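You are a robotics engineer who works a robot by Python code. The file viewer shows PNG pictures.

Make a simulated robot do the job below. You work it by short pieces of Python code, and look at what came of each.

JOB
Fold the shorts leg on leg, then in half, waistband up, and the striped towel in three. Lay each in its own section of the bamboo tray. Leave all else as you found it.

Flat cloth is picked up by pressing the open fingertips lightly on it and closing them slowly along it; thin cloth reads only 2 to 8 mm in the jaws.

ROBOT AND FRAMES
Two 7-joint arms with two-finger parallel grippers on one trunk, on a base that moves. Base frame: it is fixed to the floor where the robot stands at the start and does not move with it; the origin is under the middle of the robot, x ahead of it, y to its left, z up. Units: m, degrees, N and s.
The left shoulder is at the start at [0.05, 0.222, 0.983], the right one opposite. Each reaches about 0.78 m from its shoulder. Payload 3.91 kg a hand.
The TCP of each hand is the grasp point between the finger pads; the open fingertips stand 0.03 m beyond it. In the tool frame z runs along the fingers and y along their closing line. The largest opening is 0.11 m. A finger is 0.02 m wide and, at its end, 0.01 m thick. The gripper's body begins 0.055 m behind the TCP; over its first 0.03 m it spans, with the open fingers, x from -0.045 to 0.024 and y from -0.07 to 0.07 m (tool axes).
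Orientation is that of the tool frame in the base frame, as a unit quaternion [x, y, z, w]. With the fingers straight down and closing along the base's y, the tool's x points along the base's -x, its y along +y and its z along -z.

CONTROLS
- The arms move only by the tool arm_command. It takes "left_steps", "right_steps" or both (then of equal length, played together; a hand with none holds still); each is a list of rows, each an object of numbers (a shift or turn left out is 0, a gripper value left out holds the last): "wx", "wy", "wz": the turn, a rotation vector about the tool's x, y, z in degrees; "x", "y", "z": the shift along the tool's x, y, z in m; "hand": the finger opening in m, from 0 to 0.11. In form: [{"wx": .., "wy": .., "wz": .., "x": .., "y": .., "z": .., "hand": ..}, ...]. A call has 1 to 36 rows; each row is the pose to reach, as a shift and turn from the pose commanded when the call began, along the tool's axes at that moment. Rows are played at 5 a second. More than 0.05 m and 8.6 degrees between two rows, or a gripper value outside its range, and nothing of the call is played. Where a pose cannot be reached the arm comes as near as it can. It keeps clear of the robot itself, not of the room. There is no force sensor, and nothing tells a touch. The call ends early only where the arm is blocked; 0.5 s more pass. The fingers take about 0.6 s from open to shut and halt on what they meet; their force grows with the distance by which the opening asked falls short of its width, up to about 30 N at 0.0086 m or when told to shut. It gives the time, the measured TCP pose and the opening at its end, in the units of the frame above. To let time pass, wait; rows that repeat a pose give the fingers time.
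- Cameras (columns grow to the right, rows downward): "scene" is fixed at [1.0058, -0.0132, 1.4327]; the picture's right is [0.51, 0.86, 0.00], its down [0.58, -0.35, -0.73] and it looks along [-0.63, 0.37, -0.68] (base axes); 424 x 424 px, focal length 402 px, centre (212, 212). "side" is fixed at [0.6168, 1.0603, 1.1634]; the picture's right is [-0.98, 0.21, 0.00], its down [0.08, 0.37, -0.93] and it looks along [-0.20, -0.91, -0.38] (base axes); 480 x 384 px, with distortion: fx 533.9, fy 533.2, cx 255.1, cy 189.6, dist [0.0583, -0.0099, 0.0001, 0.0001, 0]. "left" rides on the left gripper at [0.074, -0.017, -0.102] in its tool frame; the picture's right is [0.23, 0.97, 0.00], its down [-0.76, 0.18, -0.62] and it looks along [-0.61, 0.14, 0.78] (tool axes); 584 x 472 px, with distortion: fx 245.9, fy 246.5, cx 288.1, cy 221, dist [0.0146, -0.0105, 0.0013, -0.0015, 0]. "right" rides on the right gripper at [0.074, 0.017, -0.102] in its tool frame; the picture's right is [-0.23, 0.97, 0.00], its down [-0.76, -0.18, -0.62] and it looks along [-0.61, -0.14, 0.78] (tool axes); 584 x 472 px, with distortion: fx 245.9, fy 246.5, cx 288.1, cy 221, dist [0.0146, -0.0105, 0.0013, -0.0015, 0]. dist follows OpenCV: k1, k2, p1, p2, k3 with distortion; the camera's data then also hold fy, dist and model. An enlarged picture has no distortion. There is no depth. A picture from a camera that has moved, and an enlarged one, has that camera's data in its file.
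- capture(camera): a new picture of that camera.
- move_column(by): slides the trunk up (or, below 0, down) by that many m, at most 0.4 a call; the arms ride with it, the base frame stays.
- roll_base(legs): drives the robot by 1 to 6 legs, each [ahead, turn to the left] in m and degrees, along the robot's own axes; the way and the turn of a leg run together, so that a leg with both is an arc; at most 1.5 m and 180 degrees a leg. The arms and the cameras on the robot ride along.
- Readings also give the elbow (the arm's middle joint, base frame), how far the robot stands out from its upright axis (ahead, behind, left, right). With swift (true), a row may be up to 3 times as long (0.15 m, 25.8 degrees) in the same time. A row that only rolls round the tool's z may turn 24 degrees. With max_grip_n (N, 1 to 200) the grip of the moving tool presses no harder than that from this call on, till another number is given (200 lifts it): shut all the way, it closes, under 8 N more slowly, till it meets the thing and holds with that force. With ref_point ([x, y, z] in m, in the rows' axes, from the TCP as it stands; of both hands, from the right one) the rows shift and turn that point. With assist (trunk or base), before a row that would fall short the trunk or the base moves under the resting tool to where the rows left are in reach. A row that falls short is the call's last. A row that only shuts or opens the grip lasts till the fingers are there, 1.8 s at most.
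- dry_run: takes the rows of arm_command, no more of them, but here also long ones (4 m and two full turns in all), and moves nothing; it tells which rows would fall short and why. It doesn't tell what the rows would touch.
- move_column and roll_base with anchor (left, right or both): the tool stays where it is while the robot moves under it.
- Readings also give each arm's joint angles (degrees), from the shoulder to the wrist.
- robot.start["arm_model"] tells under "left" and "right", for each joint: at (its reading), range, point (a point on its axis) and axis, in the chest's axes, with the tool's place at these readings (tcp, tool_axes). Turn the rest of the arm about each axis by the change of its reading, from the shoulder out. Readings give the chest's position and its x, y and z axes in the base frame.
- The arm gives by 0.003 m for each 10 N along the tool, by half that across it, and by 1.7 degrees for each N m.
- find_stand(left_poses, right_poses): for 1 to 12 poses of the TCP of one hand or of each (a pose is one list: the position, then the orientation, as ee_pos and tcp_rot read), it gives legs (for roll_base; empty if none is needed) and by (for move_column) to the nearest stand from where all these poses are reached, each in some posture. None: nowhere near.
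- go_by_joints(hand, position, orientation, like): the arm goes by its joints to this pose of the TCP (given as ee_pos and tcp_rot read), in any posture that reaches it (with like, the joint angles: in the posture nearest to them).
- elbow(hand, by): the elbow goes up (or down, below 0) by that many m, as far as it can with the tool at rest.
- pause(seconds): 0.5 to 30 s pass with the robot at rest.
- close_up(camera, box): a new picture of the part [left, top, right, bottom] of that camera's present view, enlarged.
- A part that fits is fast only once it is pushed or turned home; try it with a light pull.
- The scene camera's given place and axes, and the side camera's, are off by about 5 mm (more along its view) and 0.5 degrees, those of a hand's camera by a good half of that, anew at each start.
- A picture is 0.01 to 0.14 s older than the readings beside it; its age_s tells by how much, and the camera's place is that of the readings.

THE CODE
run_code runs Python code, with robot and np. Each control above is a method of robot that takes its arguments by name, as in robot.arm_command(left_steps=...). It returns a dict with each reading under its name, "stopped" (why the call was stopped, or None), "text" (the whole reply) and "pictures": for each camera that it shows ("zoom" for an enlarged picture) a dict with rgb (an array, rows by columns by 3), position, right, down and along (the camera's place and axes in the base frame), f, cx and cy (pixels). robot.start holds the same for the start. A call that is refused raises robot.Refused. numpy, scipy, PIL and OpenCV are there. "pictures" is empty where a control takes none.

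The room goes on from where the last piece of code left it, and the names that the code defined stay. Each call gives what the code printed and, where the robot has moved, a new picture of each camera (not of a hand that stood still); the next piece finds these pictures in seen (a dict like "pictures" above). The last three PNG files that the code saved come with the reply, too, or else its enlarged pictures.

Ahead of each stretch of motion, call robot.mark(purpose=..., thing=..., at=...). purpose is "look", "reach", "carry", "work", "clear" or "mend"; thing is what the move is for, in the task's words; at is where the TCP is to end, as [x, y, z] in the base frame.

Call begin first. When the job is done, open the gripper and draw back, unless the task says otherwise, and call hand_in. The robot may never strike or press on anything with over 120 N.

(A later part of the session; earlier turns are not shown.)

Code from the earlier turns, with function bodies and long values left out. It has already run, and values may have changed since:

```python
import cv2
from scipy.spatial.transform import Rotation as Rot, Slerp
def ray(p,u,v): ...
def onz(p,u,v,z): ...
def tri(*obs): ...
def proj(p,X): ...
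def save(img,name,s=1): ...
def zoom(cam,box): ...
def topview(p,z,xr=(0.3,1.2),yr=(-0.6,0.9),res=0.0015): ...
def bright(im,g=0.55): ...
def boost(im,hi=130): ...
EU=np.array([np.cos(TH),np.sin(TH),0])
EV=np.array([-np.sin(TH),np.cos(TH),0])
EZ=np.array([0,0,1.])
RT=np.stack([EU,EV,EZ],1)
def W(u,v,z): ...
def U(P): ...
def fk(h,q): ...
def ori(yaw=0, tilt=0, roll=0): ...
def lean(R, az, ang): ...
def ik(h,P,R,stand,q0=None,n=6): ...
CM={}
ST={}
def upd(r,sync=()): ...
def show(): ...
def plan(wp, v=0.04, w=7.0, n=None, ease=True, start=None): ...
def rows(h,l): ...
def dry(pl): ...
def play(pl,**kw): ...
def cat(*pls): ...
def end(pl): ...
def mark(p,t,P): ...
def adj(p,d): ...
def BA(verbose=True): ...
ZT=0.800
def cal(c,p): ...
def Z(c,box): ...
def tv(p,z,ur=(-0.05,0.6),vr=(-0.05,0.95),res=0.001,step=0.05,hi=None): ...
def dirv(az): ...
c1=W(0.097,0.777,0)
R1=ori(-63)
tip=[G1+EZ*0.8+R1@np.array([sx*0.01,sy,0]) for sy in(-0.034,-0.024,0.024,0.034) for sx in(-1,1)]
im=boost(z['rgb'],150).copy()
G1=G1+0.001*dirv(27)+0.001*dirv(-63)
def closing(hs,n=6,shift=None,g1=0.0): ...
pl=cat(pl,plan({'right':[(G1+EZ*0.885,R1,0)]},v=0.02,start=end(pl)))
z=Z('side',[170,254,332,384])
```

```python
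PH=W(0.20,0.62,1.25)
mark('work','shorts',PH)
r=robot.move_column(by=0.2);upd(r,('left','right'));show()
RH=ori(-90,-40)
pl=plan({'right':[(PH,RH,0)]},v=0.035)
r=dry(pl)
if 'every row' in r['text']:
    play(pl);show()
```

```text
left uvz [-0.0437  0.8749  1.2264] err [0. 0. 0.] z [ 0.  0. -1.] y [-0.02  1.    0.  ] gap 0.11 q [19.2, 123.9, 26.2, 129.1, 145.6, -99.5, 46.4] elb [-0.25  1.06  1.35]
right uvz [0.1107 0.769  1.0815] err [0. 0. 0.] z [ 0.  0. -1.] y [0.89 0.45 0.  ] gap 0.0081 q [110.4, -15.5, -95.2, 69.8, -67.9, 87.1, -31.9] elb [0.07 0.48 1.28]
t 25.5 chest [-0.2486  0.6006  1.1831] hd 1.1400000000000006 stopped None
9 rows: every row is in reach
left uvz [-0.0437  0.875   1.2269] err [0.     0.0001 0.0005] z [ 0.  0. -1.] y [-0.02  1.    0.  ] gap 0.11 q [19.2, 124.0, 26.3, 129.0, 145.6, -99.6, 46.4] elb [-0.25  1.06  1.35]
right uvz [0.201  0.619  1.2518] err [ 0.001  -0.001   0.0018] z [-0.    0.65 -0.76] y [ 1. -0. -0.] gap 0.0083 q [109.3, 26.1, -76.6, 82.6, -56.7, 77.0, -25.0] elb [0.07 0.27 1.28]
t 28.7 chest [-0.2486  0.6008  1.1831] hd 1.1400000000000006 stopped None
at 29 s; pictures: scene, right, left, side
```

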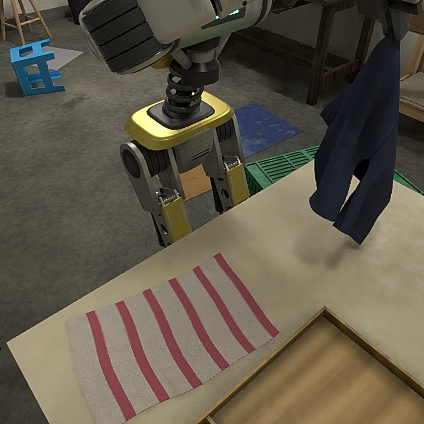

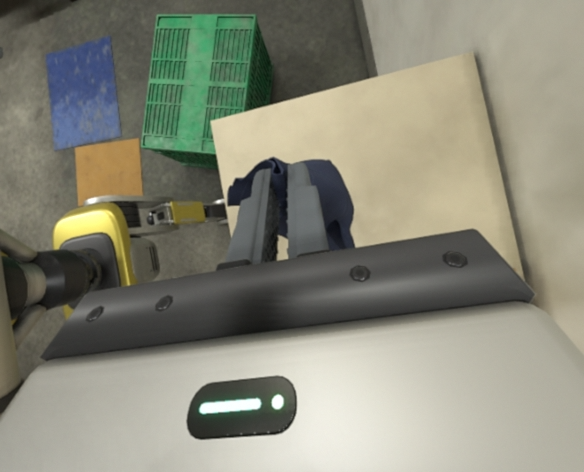

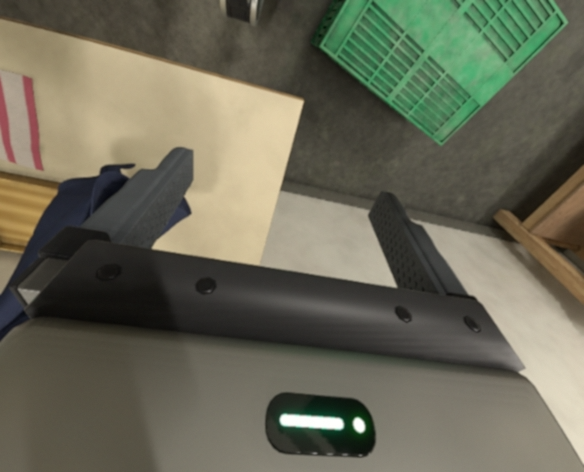

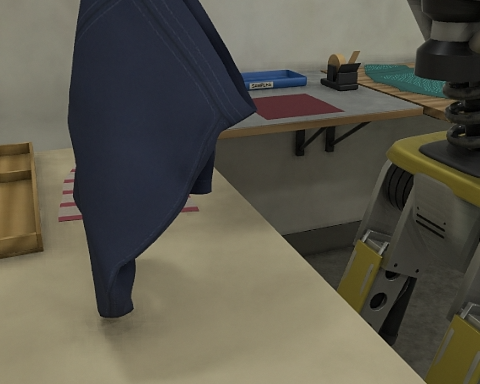

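```python
a=Z('side',[110,0,310,160]);b=Z('scene',[270,30,424,260]);c=Z('left',[110,150,230,247]);d=Z('right',[210,140,370,270])
save(boost(a['rgb'],140),'a.png',2);save(boost(b['rgb'],110),'b.png',2.2);save(np.hstack([boost(c['rgb'],140),boost(d['rgb'],140)]),'c.png',1.4)
print(U(onz(cal('right',seen['right']),474,53,ZT)),U(onz(cal('right',seen['right']),212,120,ZT)),U(onz(cal('right',seen['right']),370,76,0)))
```

```text
[0.5959 0.9158 0.8   ] [-0.0097  0.9159  0.8   ] [0.5986 1.3588 0.    ]
at 35 s; pictures: a.png, b.png, c.png
```

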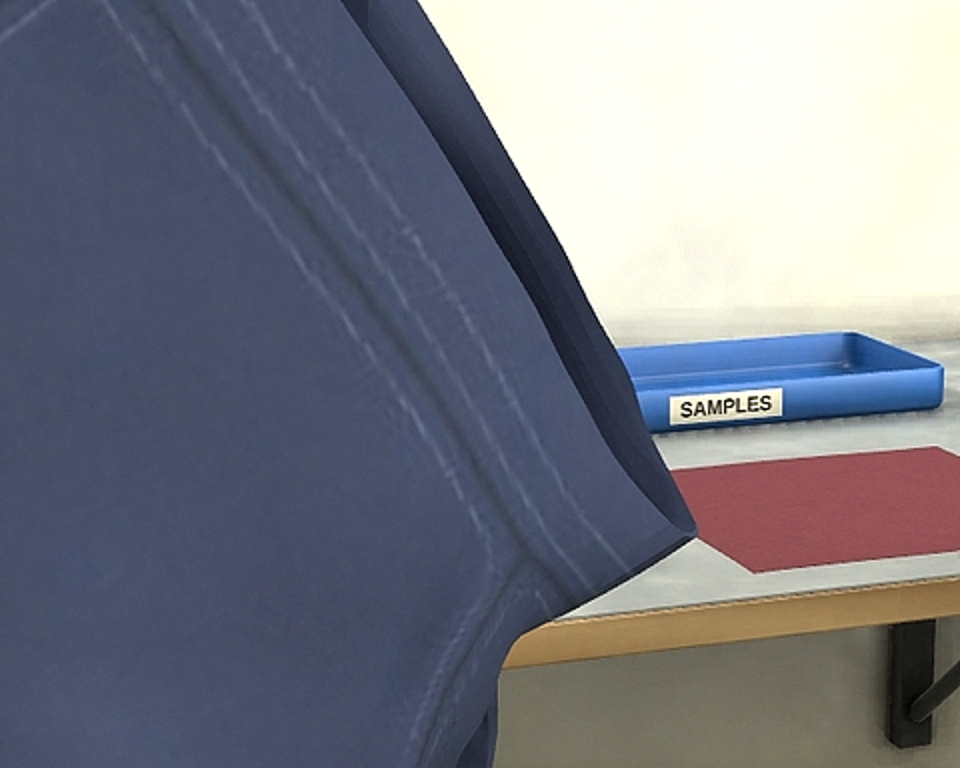

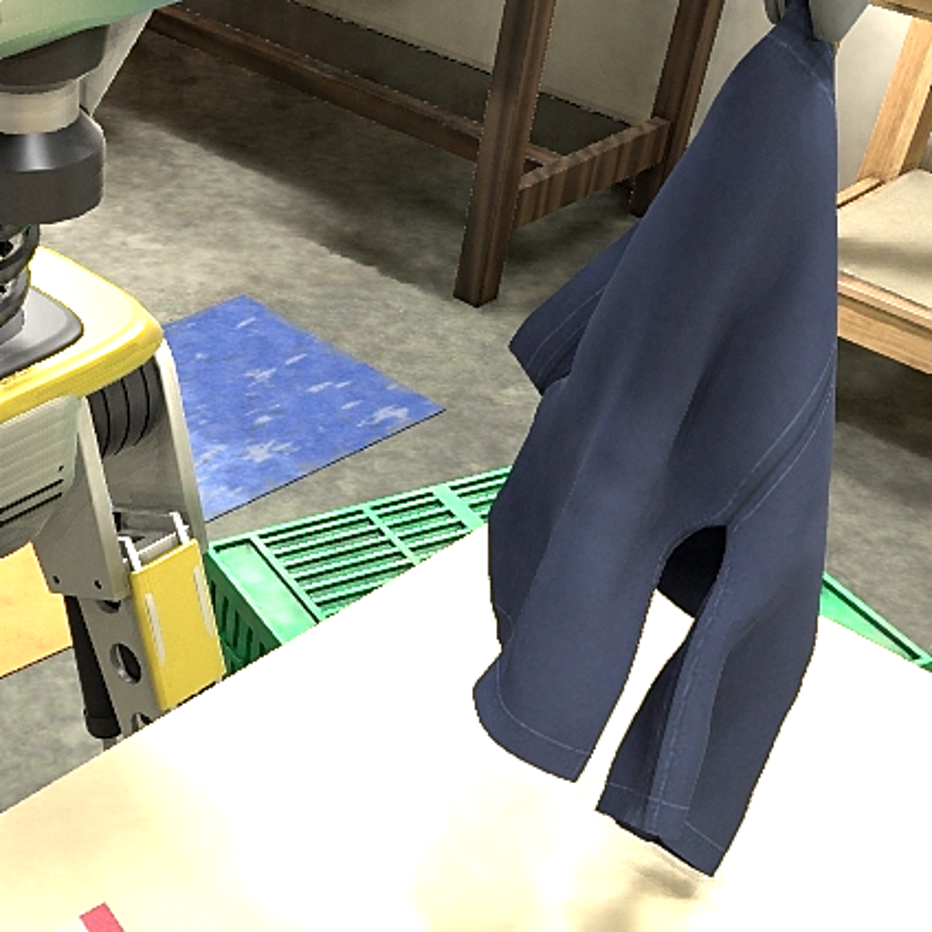

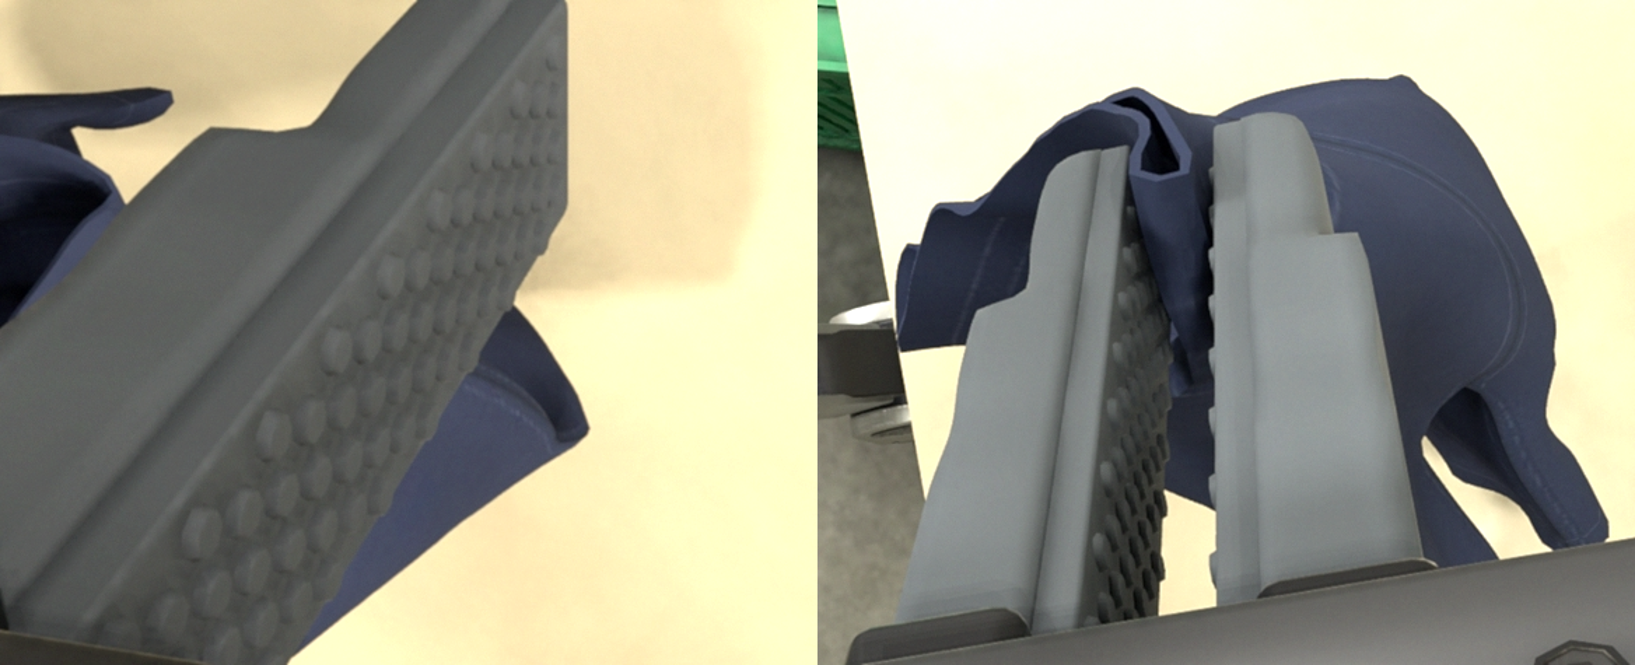

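```python
def T(*o):
    X,e=tri(*o);print(U(X),e);return X
C2=T((a,696/2,535/2),(b,509/2.2,347/2.2))
C2r=T((a,696/2,535/2),(b,509/2.2,347/2.2),(d,(898-818)/1.4,262/1.4))
B2=T((a,540/2,625/2),(b,541/2.2,393/2.2))
# waist edge: intersect scene ray with the plane of the edge seen from the side
def edgept(p,l0,l1,q,uv):
    o,d0=ray(p,*l0);_,d1=ray(p,*l1);n=np.cross(d0,d1);o2,d2=ray(q,*uv);return o2+d2*((o-o2)@n)/(d2@n)
for uv in [(570,280),(635,222)]:
    print(U(edgept(a,(690/2,520/2),(420/2,0),b,(uv[0]/2.2,uv[1]/2.2))))
for x in (C2,B2): print('left',proj(c,x)*1.4,'right',proj(d,x)*1.4+[818,0])
print('lowest',U(tri((cal('side',seen['side']),105,317),(b,712/2.2,876/2.2))[0]))
print('tips',U(CM['right'][0]+CM['right'][1][:,2]*0.03))
```

```text
[0.0832 0.6687 1.0278] [0.0033, 0.0033]
[0.0834 0.6784 1.0278] [0.0056, 0.0072, 0.0064]
[0.1133 0.6635 1.0131] [0.0077, 0.0077]
[0.1122 0.6593 1.0818]
[0.1317 0.6695 1.114 ]
left [[ 34.8304 123.6546]] right [[906.6997 316.4803]]
left [[ 70.5252 213.0102]] right [[1023.002   319.1674]]
lowest [0.2633 0.6582 0.8108]
tips [0.2    0.6393 1.227 ]
at 35 s; pictures: none, as the robot has not moved
```

```python
a0=a;b0=b
a=Z('side',[150,30,290,142]);b=Z('scene',[335,50,405,120]);c=Z('left',[60,140,160,221]);d=Z('right',[210,140,310,221])
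a2=Z('side',[150,30,290,142])
print(np.abs(a['rgb'].astype(int)-a2['rgb']).mean())
save(boost(a['rgb'],140),'a.png',2);save(boost(b['rgb'],110),'b.png',2);save(np.hstack([boost(c['rgb'],140),boost(d['rgb'],140)]),'c.png',1.4)
```

```text
0.8086389612268519
at 35 s; pictures: a.png, b.png, c.png
```

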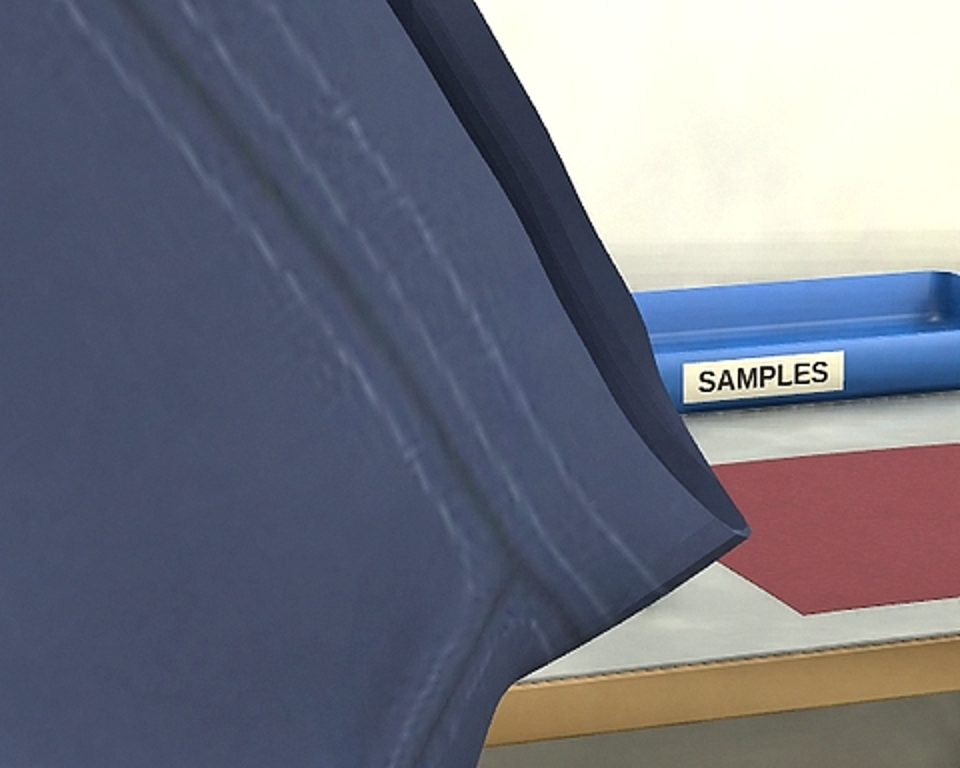

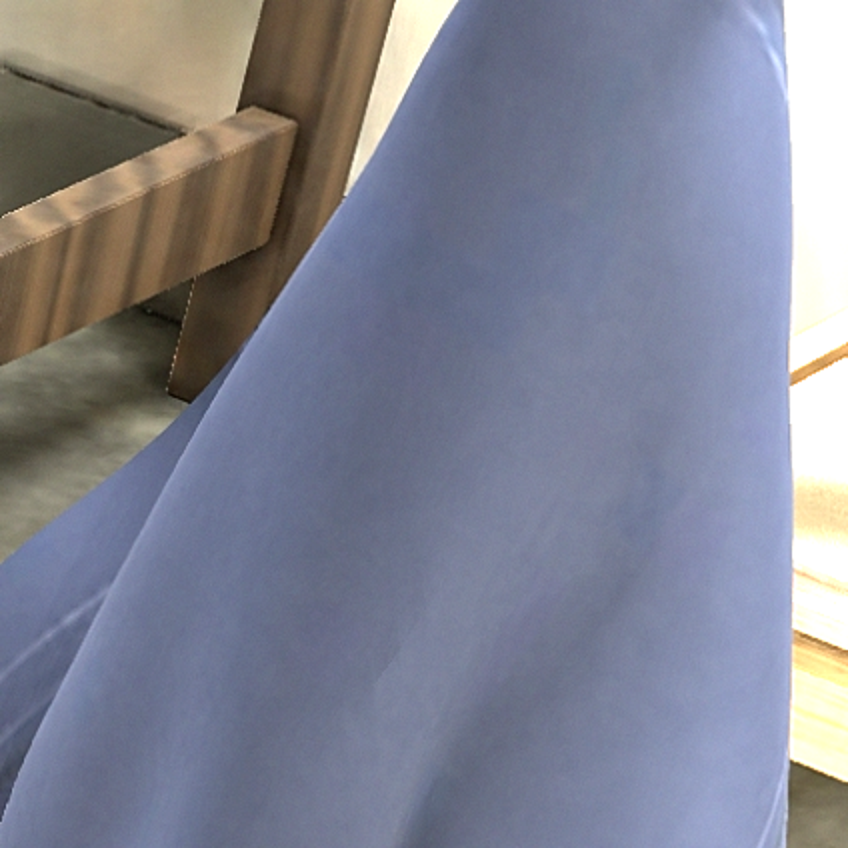

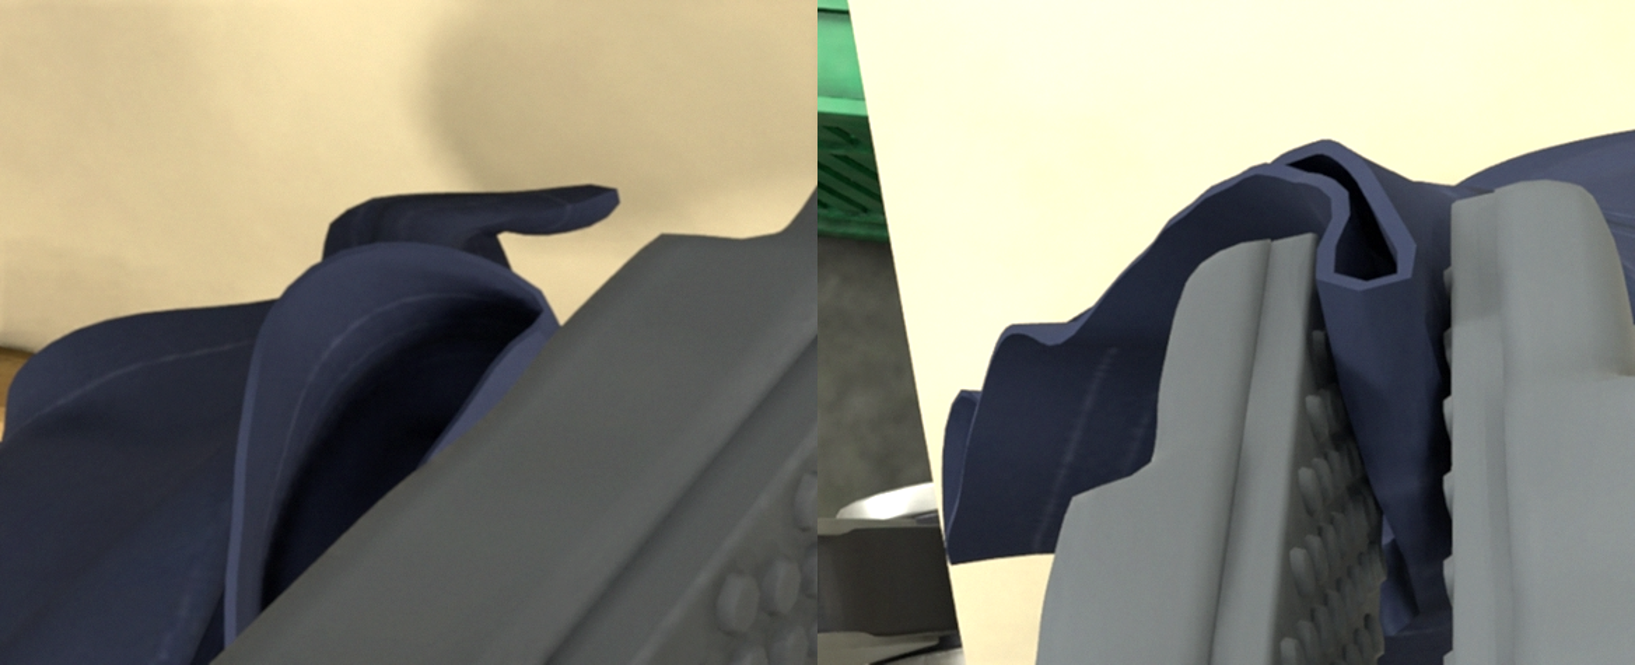

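```python
def onpoly(p,poly,q,uv,rng=(0.05,0.9)):
    o,dd=ray(q,*uv);ts=np.linspace(*rng,1700);P=o+ts[:,None]*dd;px=proj(p,P)
    poly=np.array(poly,float);t=np.linspace(0,1,60)[:,None]
    pts=np.vstack([poly[i]*(1-t)+poly[i+1]*t for i in range(len(poly)-1)])
    D=np.linalg.norm(px[:,None]-pts[None],axis=2);i,j=np.unravel_index(D.argmin(),D.shape)
    return P[i],pts[j],D[i,j]
near=np.array([(388,0),(515,205),(560,300),(620,405),(680,480),(745,533)])/2
far=np.array([(476,0),(545,125),(600,240),(645,330),(657,375),(712,462),(748,530)])/2
for uv in [(430,460),(480,380),(535,320),(545,305),(500,268),(440,247),(390,242),(330,256),(275,300),(248,380),(235,500)]:
    for nm,pl_ in(('near',near),('far',far)):
        P,px,e=onpoly(a,pl_,c,(uv[0]/1.4,uv[1]/1.4))
        if e<25: print(uv,nm,U(P),px*2,round(e,1))
b=Z('scene',[345,95,395,145]);save(boost(b['rgb'],110),'b.png',1.6)
a3=Z('side',[80,90,260,330]);save(boost(a3['rgb'],130),'a.png',2.4)
```

```text
(430, 460) near [0.1073 0.6765 1.0569] [598.6441 367.6271] 0.5
(430, 460) far [0.1022 0.6805 1.0631] [643.4746 326.9492] 0.7
(480, 380) near [0.0992 0.679  1.0446] [658.6441 453.3051] 0.2
(480, 380) far [0.0956 0.6818 1.0492] [687.7627 423.661 ] 0.6
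(535, 320) near [0.0914 0.6843 1.0363] [722.9661 515.0339] 0.4
(535, 320) far [0.09   0.6854 1.0382] [733.9661 503.4915] 0.6
(545, 305) near [0.0894 0.6852 1.0344] [738.3898 527.6102] 0.0
(545, 305) far [0.0889 0.6856 1.0352] [743.7288 521.9322] 0.6
(500, 268) near [0.0857 0.6778 1.0321] [741.6949 530.3051] 0.6
(500, 268) far [0.0854 0.678  1.0325] [746.1695 526.5424] 0.8
(440, 247) near [0.0846 0.6687 1.0314] [727.3729 518.6271] 0.6
(440, 247) far [0.0833 0.6698 1.0333] [736.4068 508.1017] 0.4
(390, 242) near [0.0848 0.6618 1.0326] [707.5424 502.4576] 0.2
(390, 242) far [0.0828 0.6637 1.0355] [724.2034 485.0508] 0.5
(330, 256) near [0.0875 0.6543 1.0359] [672.8814 471.1017] 0.3
(330, 256) far [0.0842 0.6575 1.0406] [699.8814 442.8305] 0.4
(275, 300) near [0.0925 0.6496 1.0435] [629.1525 416.4407] 0.4
(275, 300) far [0.0887 0.6534 1.0488] [662.5932 383.8475] 0.4
(248, 380) near [0.1001 0.6507 1.055 ] [585.4237 344.4915] 0.6
(248, 380) far [0.0947 0.6557 1.0618] [630.5085 301.0169] 0.6
(235, 500) near [0.1099 0.6564 1.0718] [531.7797 240.4237] 0.3
(235, 500) far [0.1042 0.6614 1.0783] [579.4915 197.1186] 0.7
at 35 s; pictures: b.png, a.png
```

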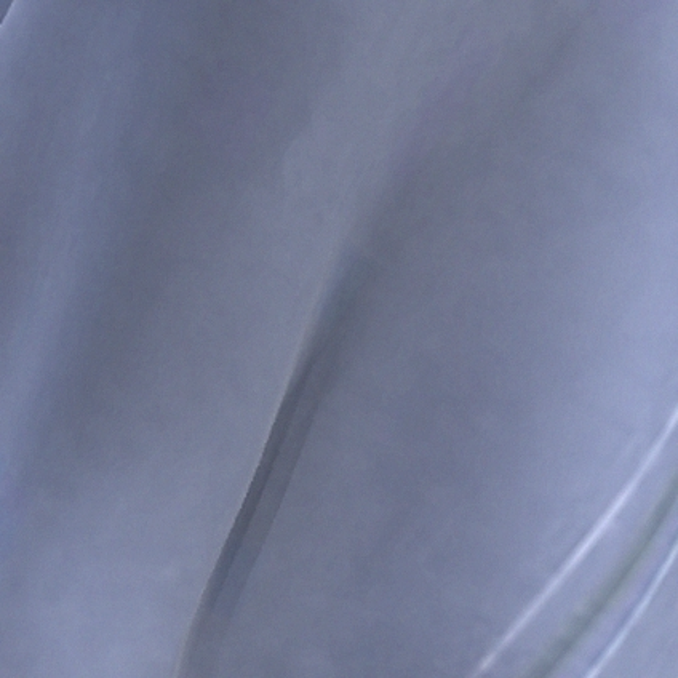

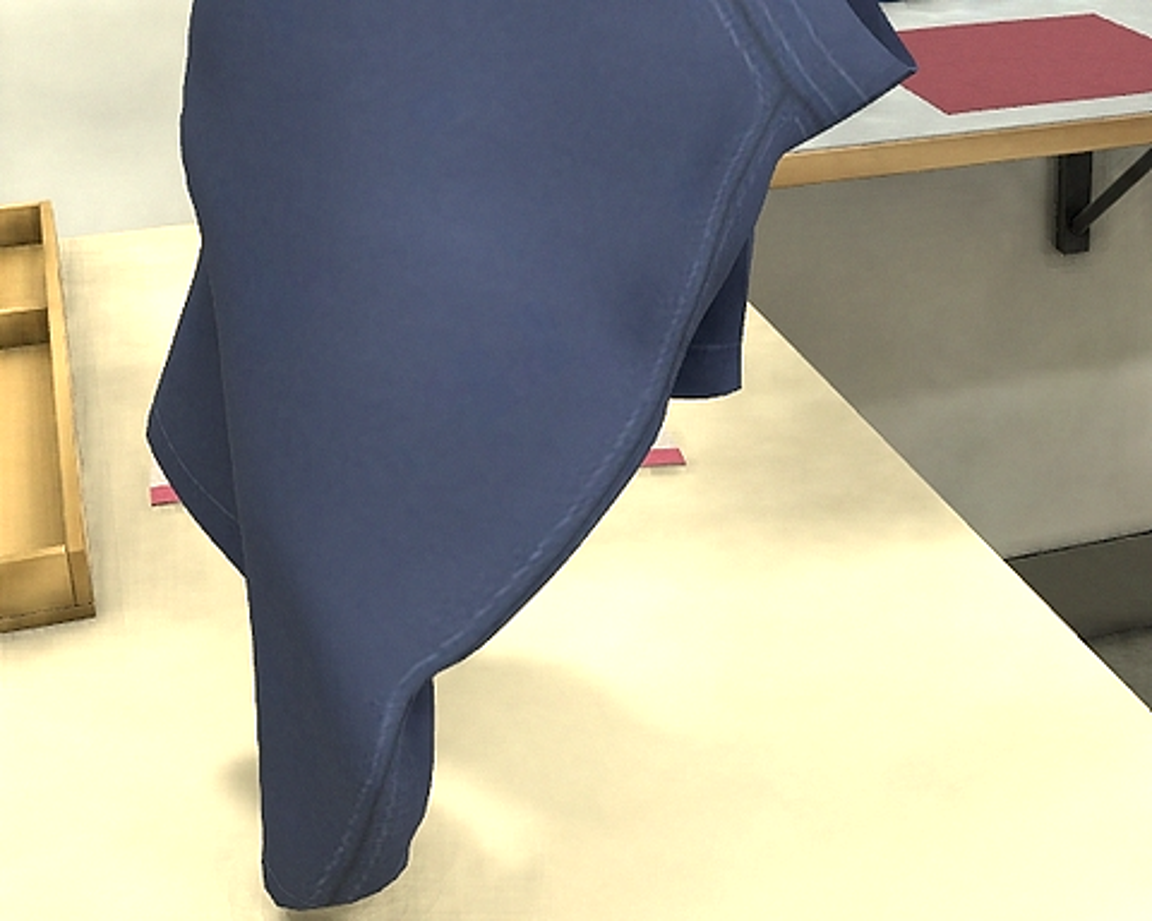

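```python
def nrm(v): v=np.asarray(v,float);return v/np.linalg.norm(v)
def zy_(z,y):
    z=nrm(z);y=np.asarray(y,float);y=nrm(y-z*(y@z));return RT@np.stack([np.cross(y,z),y,z],1)
band=nrm([0.82,-0.02,-0.55]);zd_=nrm([0.72,-0.66,0.22]);yd=nrm(np.cross(zd_,band))
crease=np.array([0.089,0.684,1.034])
def drylong(**kw):
    r=robot.dry_run(**{h+'_steps':rows(h,l) for h,l in kw.items()});print(r['text'][:700]);return r
for sgn in (1,-1):
    Rg=zy_(zd_,sgn*yd)
    tipc=crease+0.016*band; 
    inw=nrm(zd_-band*(zd_@band))
    tip=tipc+0.024*inw
    Pg=W(*(tip-0.03*zd_));Pp=Pg-0.07*Rg[:,2]
    Rs=zy_([0,-0.88,-0.48],[sgn,0,0]);Rl=ori(-160 if sgn>0 else -10)
    print(sgn,U(Pg),(RT.T@Rg).T,np.degrees(Rot.from_matrix(CM['left'][1].T@Rg).magnitude()))
    pl=plan({'left':[(Pp,Rg,0.06),(Pg,Rg),(W(0.3,0.83,1.15),Rs),(W(0.06,0.82,0.84),Rl)]},v=0.05,w=8)
    pl['right']=[CM['right']]*len(pl['left'])
    n=len(pl['left']);idx=np.unique(np.linspace(0,n-1,30).astype(int))
    try: drylong(left=[pl['left'][i] for i in idx[:20]])
    except Exception as e: print(e)
    print(ik('left',Pg,Rg,(-0.249,0.601,1.1,1.183),ST['left_joint angles']))
```

```text
1 [0.0893 0.6856 1.032 ] [[ 0.5492  0.3454 -0.761 ]
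 [ 0.4257  0.6679  0.6104]
 [ 0.7191 -0.6592  0.2197]] 123.98691266265963
left hand would fall short: row 3, 4, 5, 6, 7, 8, 9, 10, 11, 12, 13, 14, 15, 16, 17, 18, 19, 20 (row 3: joint 4 at its end (1 is at the shoulder); short by 0.012 m and 3.0 degrees; another posture of the arm reaches the last pose; with assist the robot looks for a place from which the rows are in reach)
(0.0, array([-17.,  39., -26., 138.,  70.,   2., -84.]))
-1 [0.0893 0.6856 1.032 ] [[-0.5492 -0.3454  0.761 ]
 [-0.4257 -0.6679 -0.6104]
 [ 0.7191 -0.6592  0.2197]] 131.35579583796692
left hand would fall short: row 6, 7, 8, 9, 10, 11, 12, 13, 14, 15, 16, 17, 18 (row 6: joint 4 at its end (1 is at the shoulder); short by 0.006 m and 2.0 degrees; another posture of the arm reaches the last pose; with assist the robot looks for a place from which the rows are in reach)
(0.0, array([-18.,  37., -24., 138., 133.,  -1.,  32.]))
at 35 s; pictures: scene, side
```

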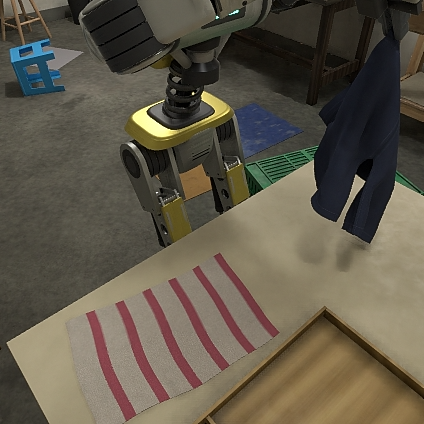

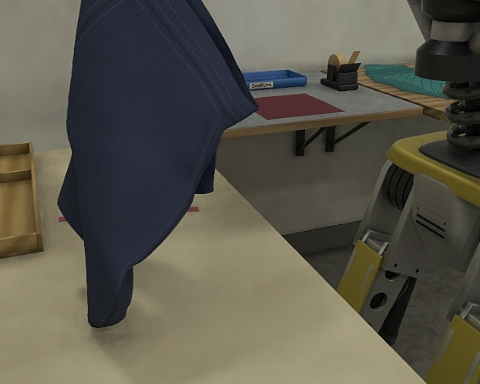

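```python
Q=Rot.from_euler('z',-25,degrees=True).as_matrix()
tipR=U(CM['right'][0]+CM['right'][1][:,2]*0.03)
tipN=np.array([0.27,0.635,1.24])
RH2=ori(-115,-40);PH2=W(*tipN)-0.03*RH2[:,2]
cr2=tipN+Q@(crease-tipR);band2=Q@band;z2_=Q@zd_;y2=Q@yd
print(cr2,z2_)
for sgn in (1,-1):
    Rg=zy_(z2_,sgn*y2);inw=nrm(z2_-band2*(z2_@band2))
    tip=cr2+0.016*band2+0.024*inw
    Pg=W(*(tip-0.03*z2_));Pp=Pg-0.09*Rg[:,2]
    Rs=zy_([0,-0.88,-0.48],[sgn,0,0]);Rl=ori(-160 if sgn>0 else -10)
    Rm=Slerp([0,1],Rot.from_matrix([CM['left'][1],Rg]))(0.5).as_matrix()
    pl=plan({'left':[(W(0.07,0.86,1.13),Rm,0.08),(Pp,Rg,0.06),(Pg,Rg),(W(0.3,0.80,1.15),Rs),(W(0.06,0.82,0.84),Rl)],
             'right':[((PH2+CM['right'][0])/2,ori(-102,-40)),(PH2,RH2),(PH2,RH2),(W(0.3,0.58,1.15),ori(-90,-60)),(W(0.06,0.58,0.84),ori(0))]},v=0.05,w=8)
    n=len(pl['left']);idx=np.unique(np.linspace(0,n-1,36).astype(int))
    print(sgn,n);drylong(**{h:[pl[h][i] for i in idx] for h in pl})
```

```text
[0.1883 0.7224 1.047 ] [ 0.3732 -0.9014  0.2197]
1 60
left hand would fall short: row 7, 8, 9, 10, 11, 12, 13, 14, 15, 16, 17, 18, 19 (row 7: joint 4 at its end (1 is at the shoulder); short by 0.004 m and 2.0 degrees; another posture of the arm reaches the last pose; with assist the robot looks for a place from which the rows are in reach)
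-1 55
every row is in reach
at 35 s; pictures: scene, side
```

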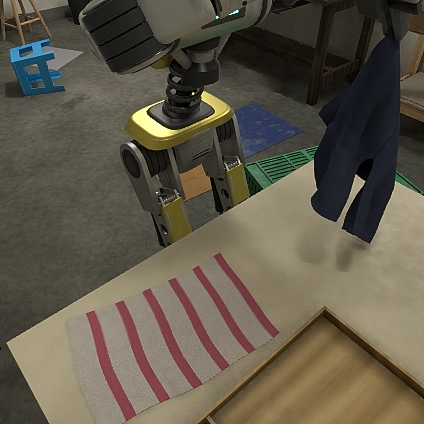

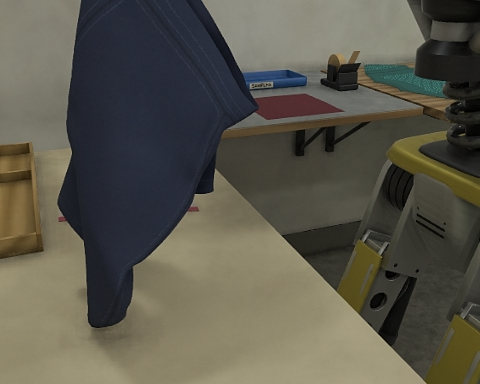

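```python
pl=plan({'left':[(W(0.07,0.86,1.13),Rm,0.08),(Pp,Rg,0.06)],'right':[((PH2+CM['right'][0])/2,ori(-102,-40)),(PH2,RH2)]},v=0.045,w=7.5)
dry(pl)
mark('reach','shorts',Pg)
play(pl);show()
import time;time.sleep(2.5)
c=Z('left',[150,30,430,256]);a=Z('side',[0,0,300,240]);b=Z('scene',[300,30,424,230])
save(boost(c['rgb'],150),'a.png',1.7);save(boost(a['rgb'],140),'b.png',2);save(boost(b['rgb'],110),'c.png',2)
```

```text
20 rows: every row is in reach
left uvz [0.155  0.8023 1.0241] err [-0.0007 -0.0025 -0.0011] z [ 0.37 -0.9   0.22] y [-0.67 -0.43 -0.61] gap 0.0598 q [-2.7, 42.5, -3.6, 106.7, 143.1, -54.3, 51.1] elb [-0.2   1.02  0.96]
right uvz [0.2629 0.6163 1.2657] err [ 0.001  -0.0013  0.0027] z [ 0.27  0.58 -0.77] y [ 0.91 -0.42 -0.  ] gap 0.0084 q [115.7, 23.5, -84.5, 77.3, -65.8, 70.1, -5.0] elb [0.06 0.28 1.31]
t 39.5 chest [-0.2486  0.6007  1.1826] hd 1.1400000000000006 stopped None
at 40 s; pictures: scene, right, left, side, a.png, b.png, c.png
```

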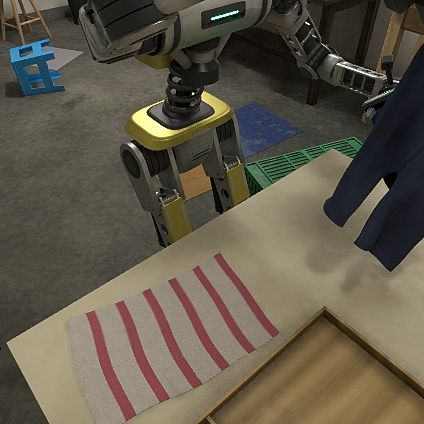

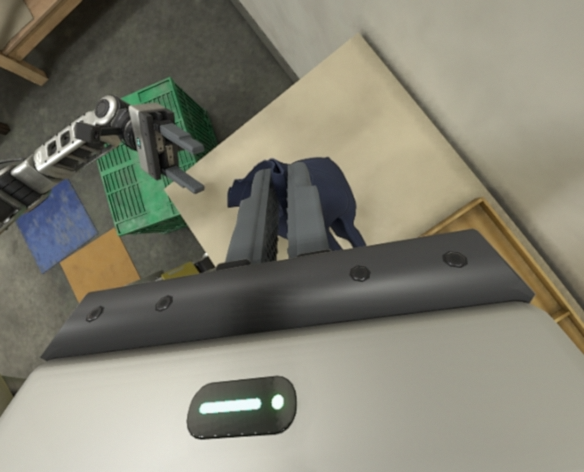

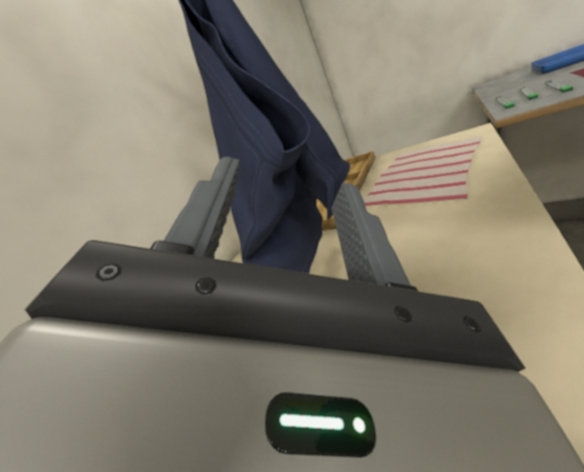

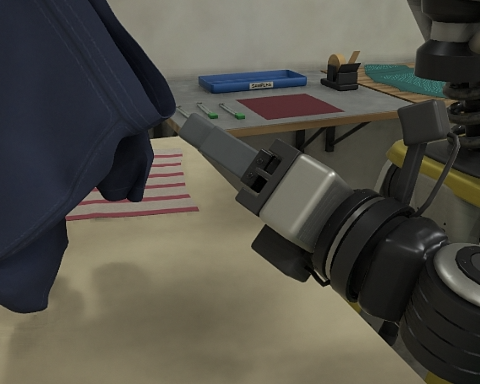

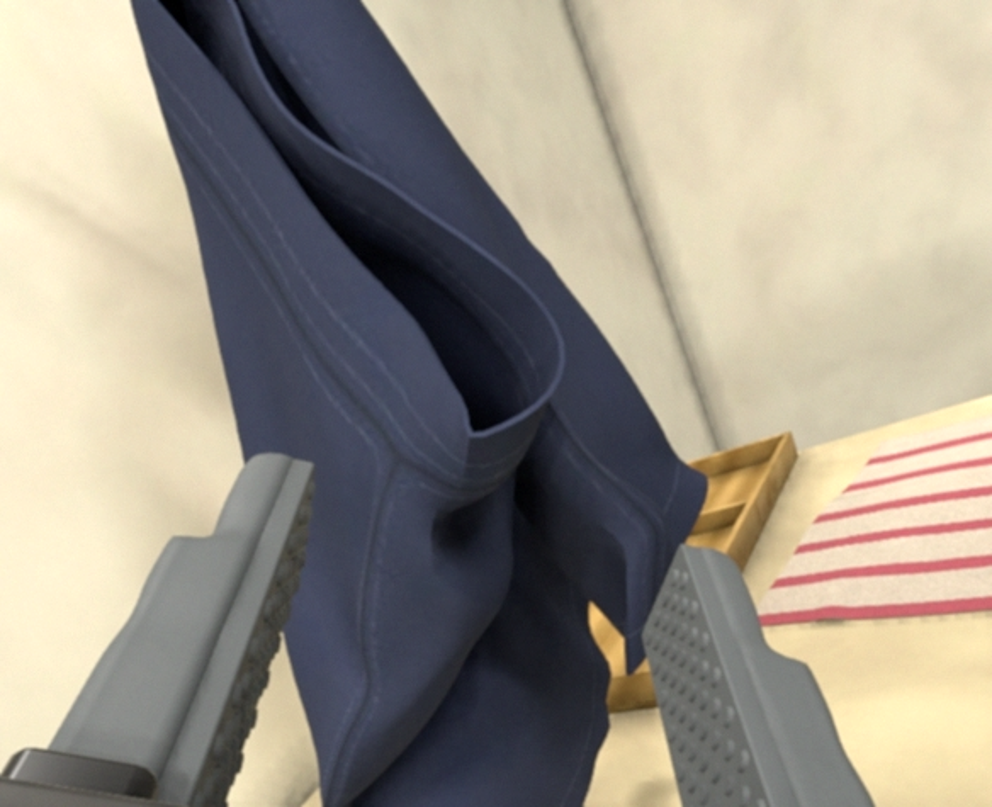

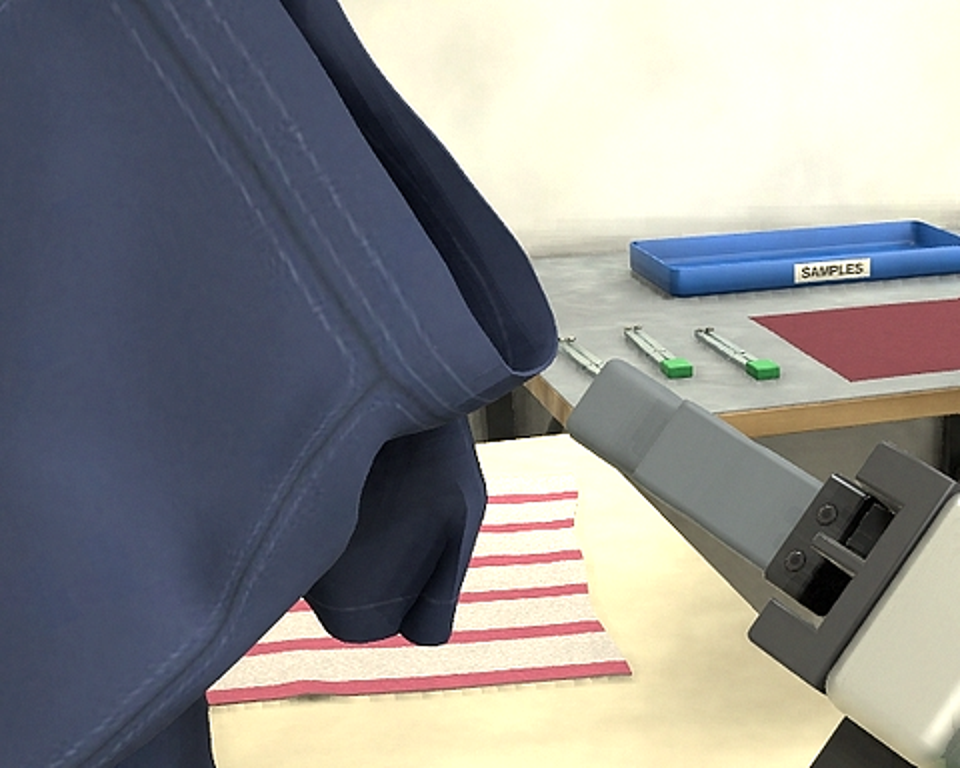

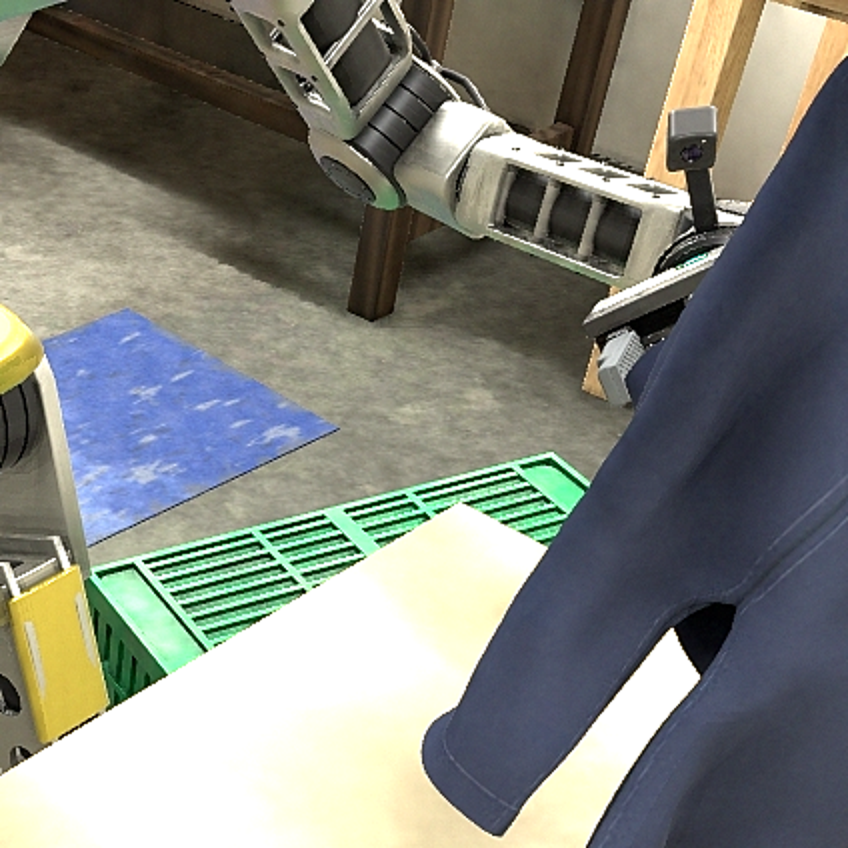

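```python
cr=T((c,471/1.7,434/1.7),(a,512/2,372/2));sj=T((c,395/1.7,460/1.7),(a,385/2,378/2))
Pl=np.array(ST['left_ee_pos']);Rl_=Rot.from_quat(ST['left_tcp_rot']).as_matrix()
tl=lambda X:(Rl_.T@(X-Pl))
print('crease',tl(cr),'seam junction',tl(sj))
near=np.array([(280,0),(345,110),(420,225),(465,300),(495,350),(512,372)])/2
far=np.array([(340,0),(385,80),(445,150),(520,250),(550,310),(557,350),(540,372),(512,378)])/2
for nm,pl_,pts in(('near',near,[(465,395),(435,350),(400,300),(340,235)]),('far',far,[(510,420),(545,400),(562,360),(545,310),(480,245)])):
    for uv in pts:
        P,px,e=onpoly(a,pl_,c,(uv[0]/1.7,uv[1]/1.7),(0.1,0.4));print(nm,uv,tl(P),px*2,round(e,1))
print('band base',tl(onpoly(a,np.array([(385,378),(410,405),(440,425)])/2,c,(460/1.7,484/1.7),(0.1,0.4))[0]))
rr=cal('right',seen['right']);print('tray far left corner',U(onz(rr,482,198,0.827)))
print(proj(rr,cr))
```

```text
[0.1936 0.7269 1.0458] [0.0007, 0.0007]
[0.2248 0.7164 1.0449] [0.0009, 0.0009]
crease [-0.0023 -0.0068  0.0872] seam junction [-0.0223 -0.0226  0.1081]
near (465, 395) [ 0.0017 -0.0095  0.1011] [483.8136 331.3559] 0.1
near (435, 350) [ 0.0074 -0.0182  0.1099] [456.6102 286.0169] 0.1
near (400, 300) [ 0.014  -0.0285  0.1194] [425.339  233.8983] 0.2
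near (340, 235) [ 0.0223 -0.0454  0.1306] [376.7797 158.7288] 0.1
far (510, 420) [0.0042 0.0004 0.0855] [546.6271 363.4237] 0.1
far (545, 400) [0.0077 0.0079 0.0928] [553.8305 354.1017] 0.1
far (562, 360) [0.0143 0.0106 0.1023] [552.6102 324.9153] 0.1
far (545, 310) [0.0215 0.0051 0.1119] [535.2542 280.5085] 0.2
far (480, 245) [ 0.0296 -0.0124  0.1217] [492.0339 212.7119] 0.2
band base [-0.0258 -0.0052  0.1116]
tray far left corner [0.5648 0.4592 0.827 ]
[[229.9281 185.2023]]
at 40 s; pictures: none, as the robot has not moved
```

```python
bh=nrm([-0.69,0.05,0.72]);e1=nrm([0.72,0,0.69])
ax=np.cross(e1,[0,1,0]);Rn=Rl_@Rot.from_rotvec(nrm(ax)*np.radians(15)).as_matrix()
tipw=Pl+Rl_@np.array([-0.003,-0.010,0.126])
Pg=tipw-0.03*Rn[:,2]
print((Rn.T@(cr-Pg)),(Rn.T@(sj-Pg)),U(Pg))
pl=plan({'left':[(Pg-0.05*Rn[:,2],Rn,0.064),(Pg,Rn,0.064)]},v=0.018,w=5)
dry(pl);play(pl);show()
c=Z('left',[180,60,400,238]);a=Z('side',[70,20,270,180])
save(boost(c['rgb'],150),'a.png',1.5);save(boost(a['rgb'],140),'b.png',1.8)
```

```text
[ 0.0019  0.0099 -0.0076] [-0.021  -0.0054  0.0105] [0.2028 0.7222 1.053 ]
7 rows: every row is in reach
left uvz [0.2019 0.7179 1.053 ] err [-0.0009 -0.0043  0.    ] z [ 0.25 -0.96  0.1 ] y [-0.59 -0.23 -0.77] gap 0.0638 q [20.5, 38.5, -21.0, 103.3, 128.0, -50.9, 56.2] elb [-0.1   1.01  0.97]
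right uvz [0.2631 0.6161 1.2653] err [ 0.0012 -0.0014  0.0023] z [ 0.27  0.58 -0.77] y [ 0.91 -0.42 -0.  ] gap 0.0084 q [115.7, 23.5, -84.5, 77.3, -65.9, 70.1, -5.0] elb [0.06 0.28 1.31]
t 42.2 chest [-0.2486  0.6005  1.1826] hd 1.1400000000000006 stopped None
at 44 s; pictures: scene, left, side, a.png, b.png
```

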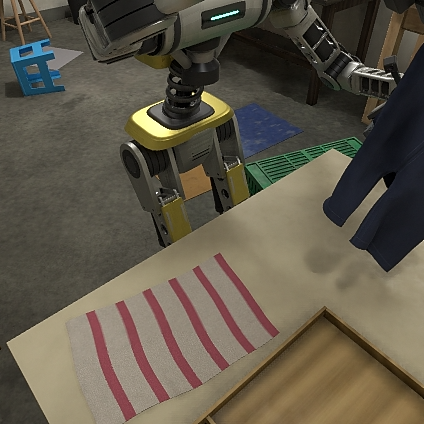

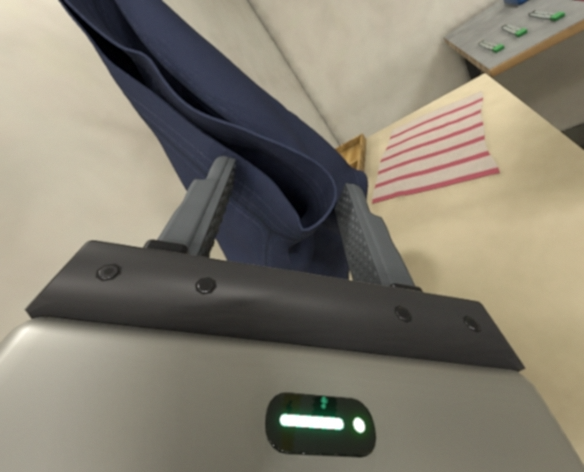

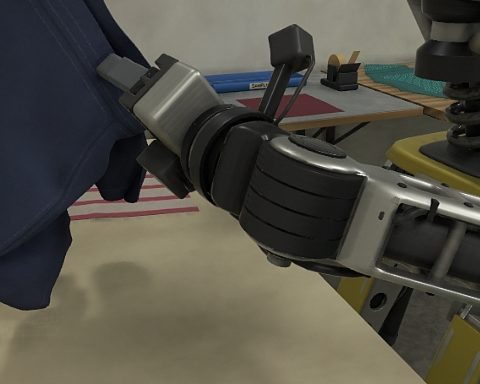

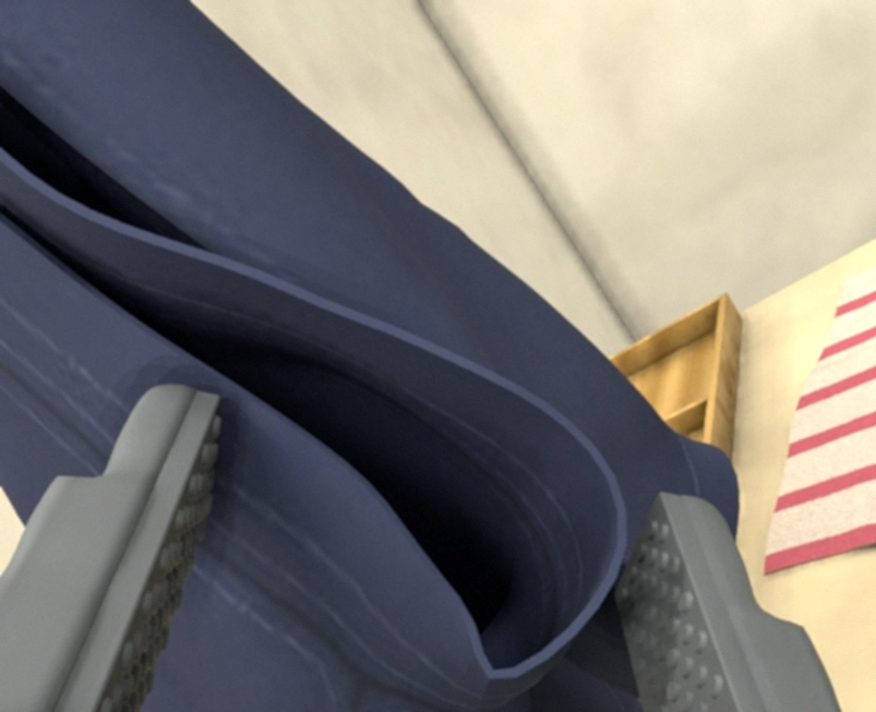

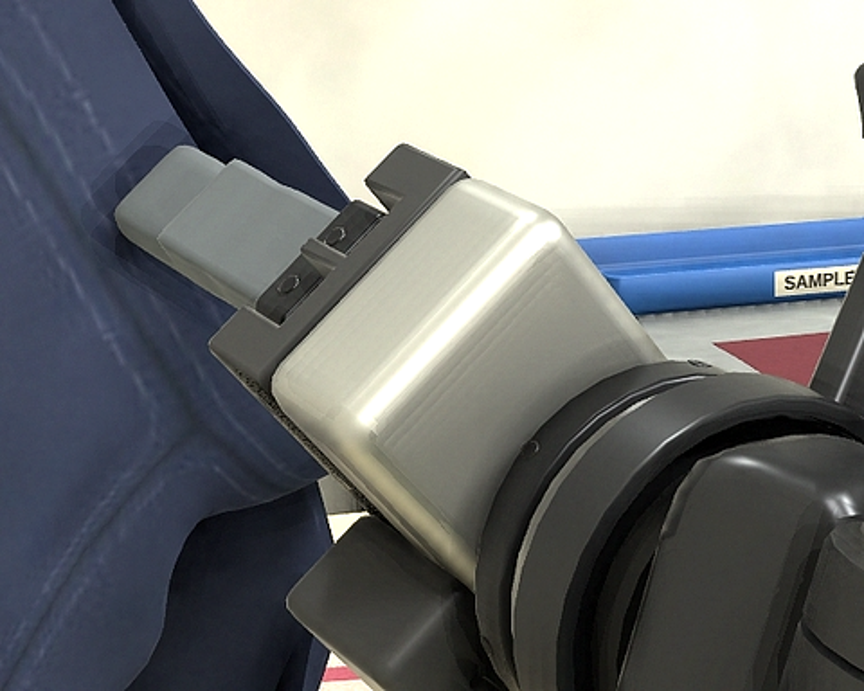

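```python
P,R,g=CM['left']
mark('work','shorts',P)
play({'left':[[P,R,0.04],[P,R,0.018],[P,R,0.0]]});show()
c=Z('left',[180,60,400,238]);save(boost(c['rgb'],150),'a.png',1.5)
Pl=np.array(ST['left_ee_pos']);Rl_=Rot.from_quat(ST['left_tcp_rot']).as_matrix()
Pr=np.array(ST['right_ee_pos']);Rr_=Rot.from_quat(ST['right_tcp_rot']).as_matrix()
print('tip distance',np.linalg.norm(Pl+0.03*Rl_[:,2]-Pr-0.03*Rr_[:,2]))
```

```text
left uvz [0.2016 0.7189 1.0525] err [-0.0012 -0.0032 -0.0005] z [ 0.25 -0.96  0.1 ] y [-0.59 -0.23 -0.77] gap 0.003 q [20.6, 38.5, -20.9, 103.3, 128.0, -50.9, 56.3] elb [-0.1   1.01  0.97]
right uvz [0.2625 0.6176 1.2642] err [0.0007 0.0001 0.0012] z [ 0.27  0.58 -0.77] y [ 0.91 -0.42 -0.  ] gap 0.0085 q [115.7, 23.5, -84.5, 77.3, -65.9, 70.1, -5.0] elb [0.06 0.28 1.31]
t 46.7 chest [-0.2486  0.6006  1.1826] hd 1.1400000000000006 stopped None
tip distance 0.20317785130240182
at 48 s; pictures: scene, left, side, a.png
```

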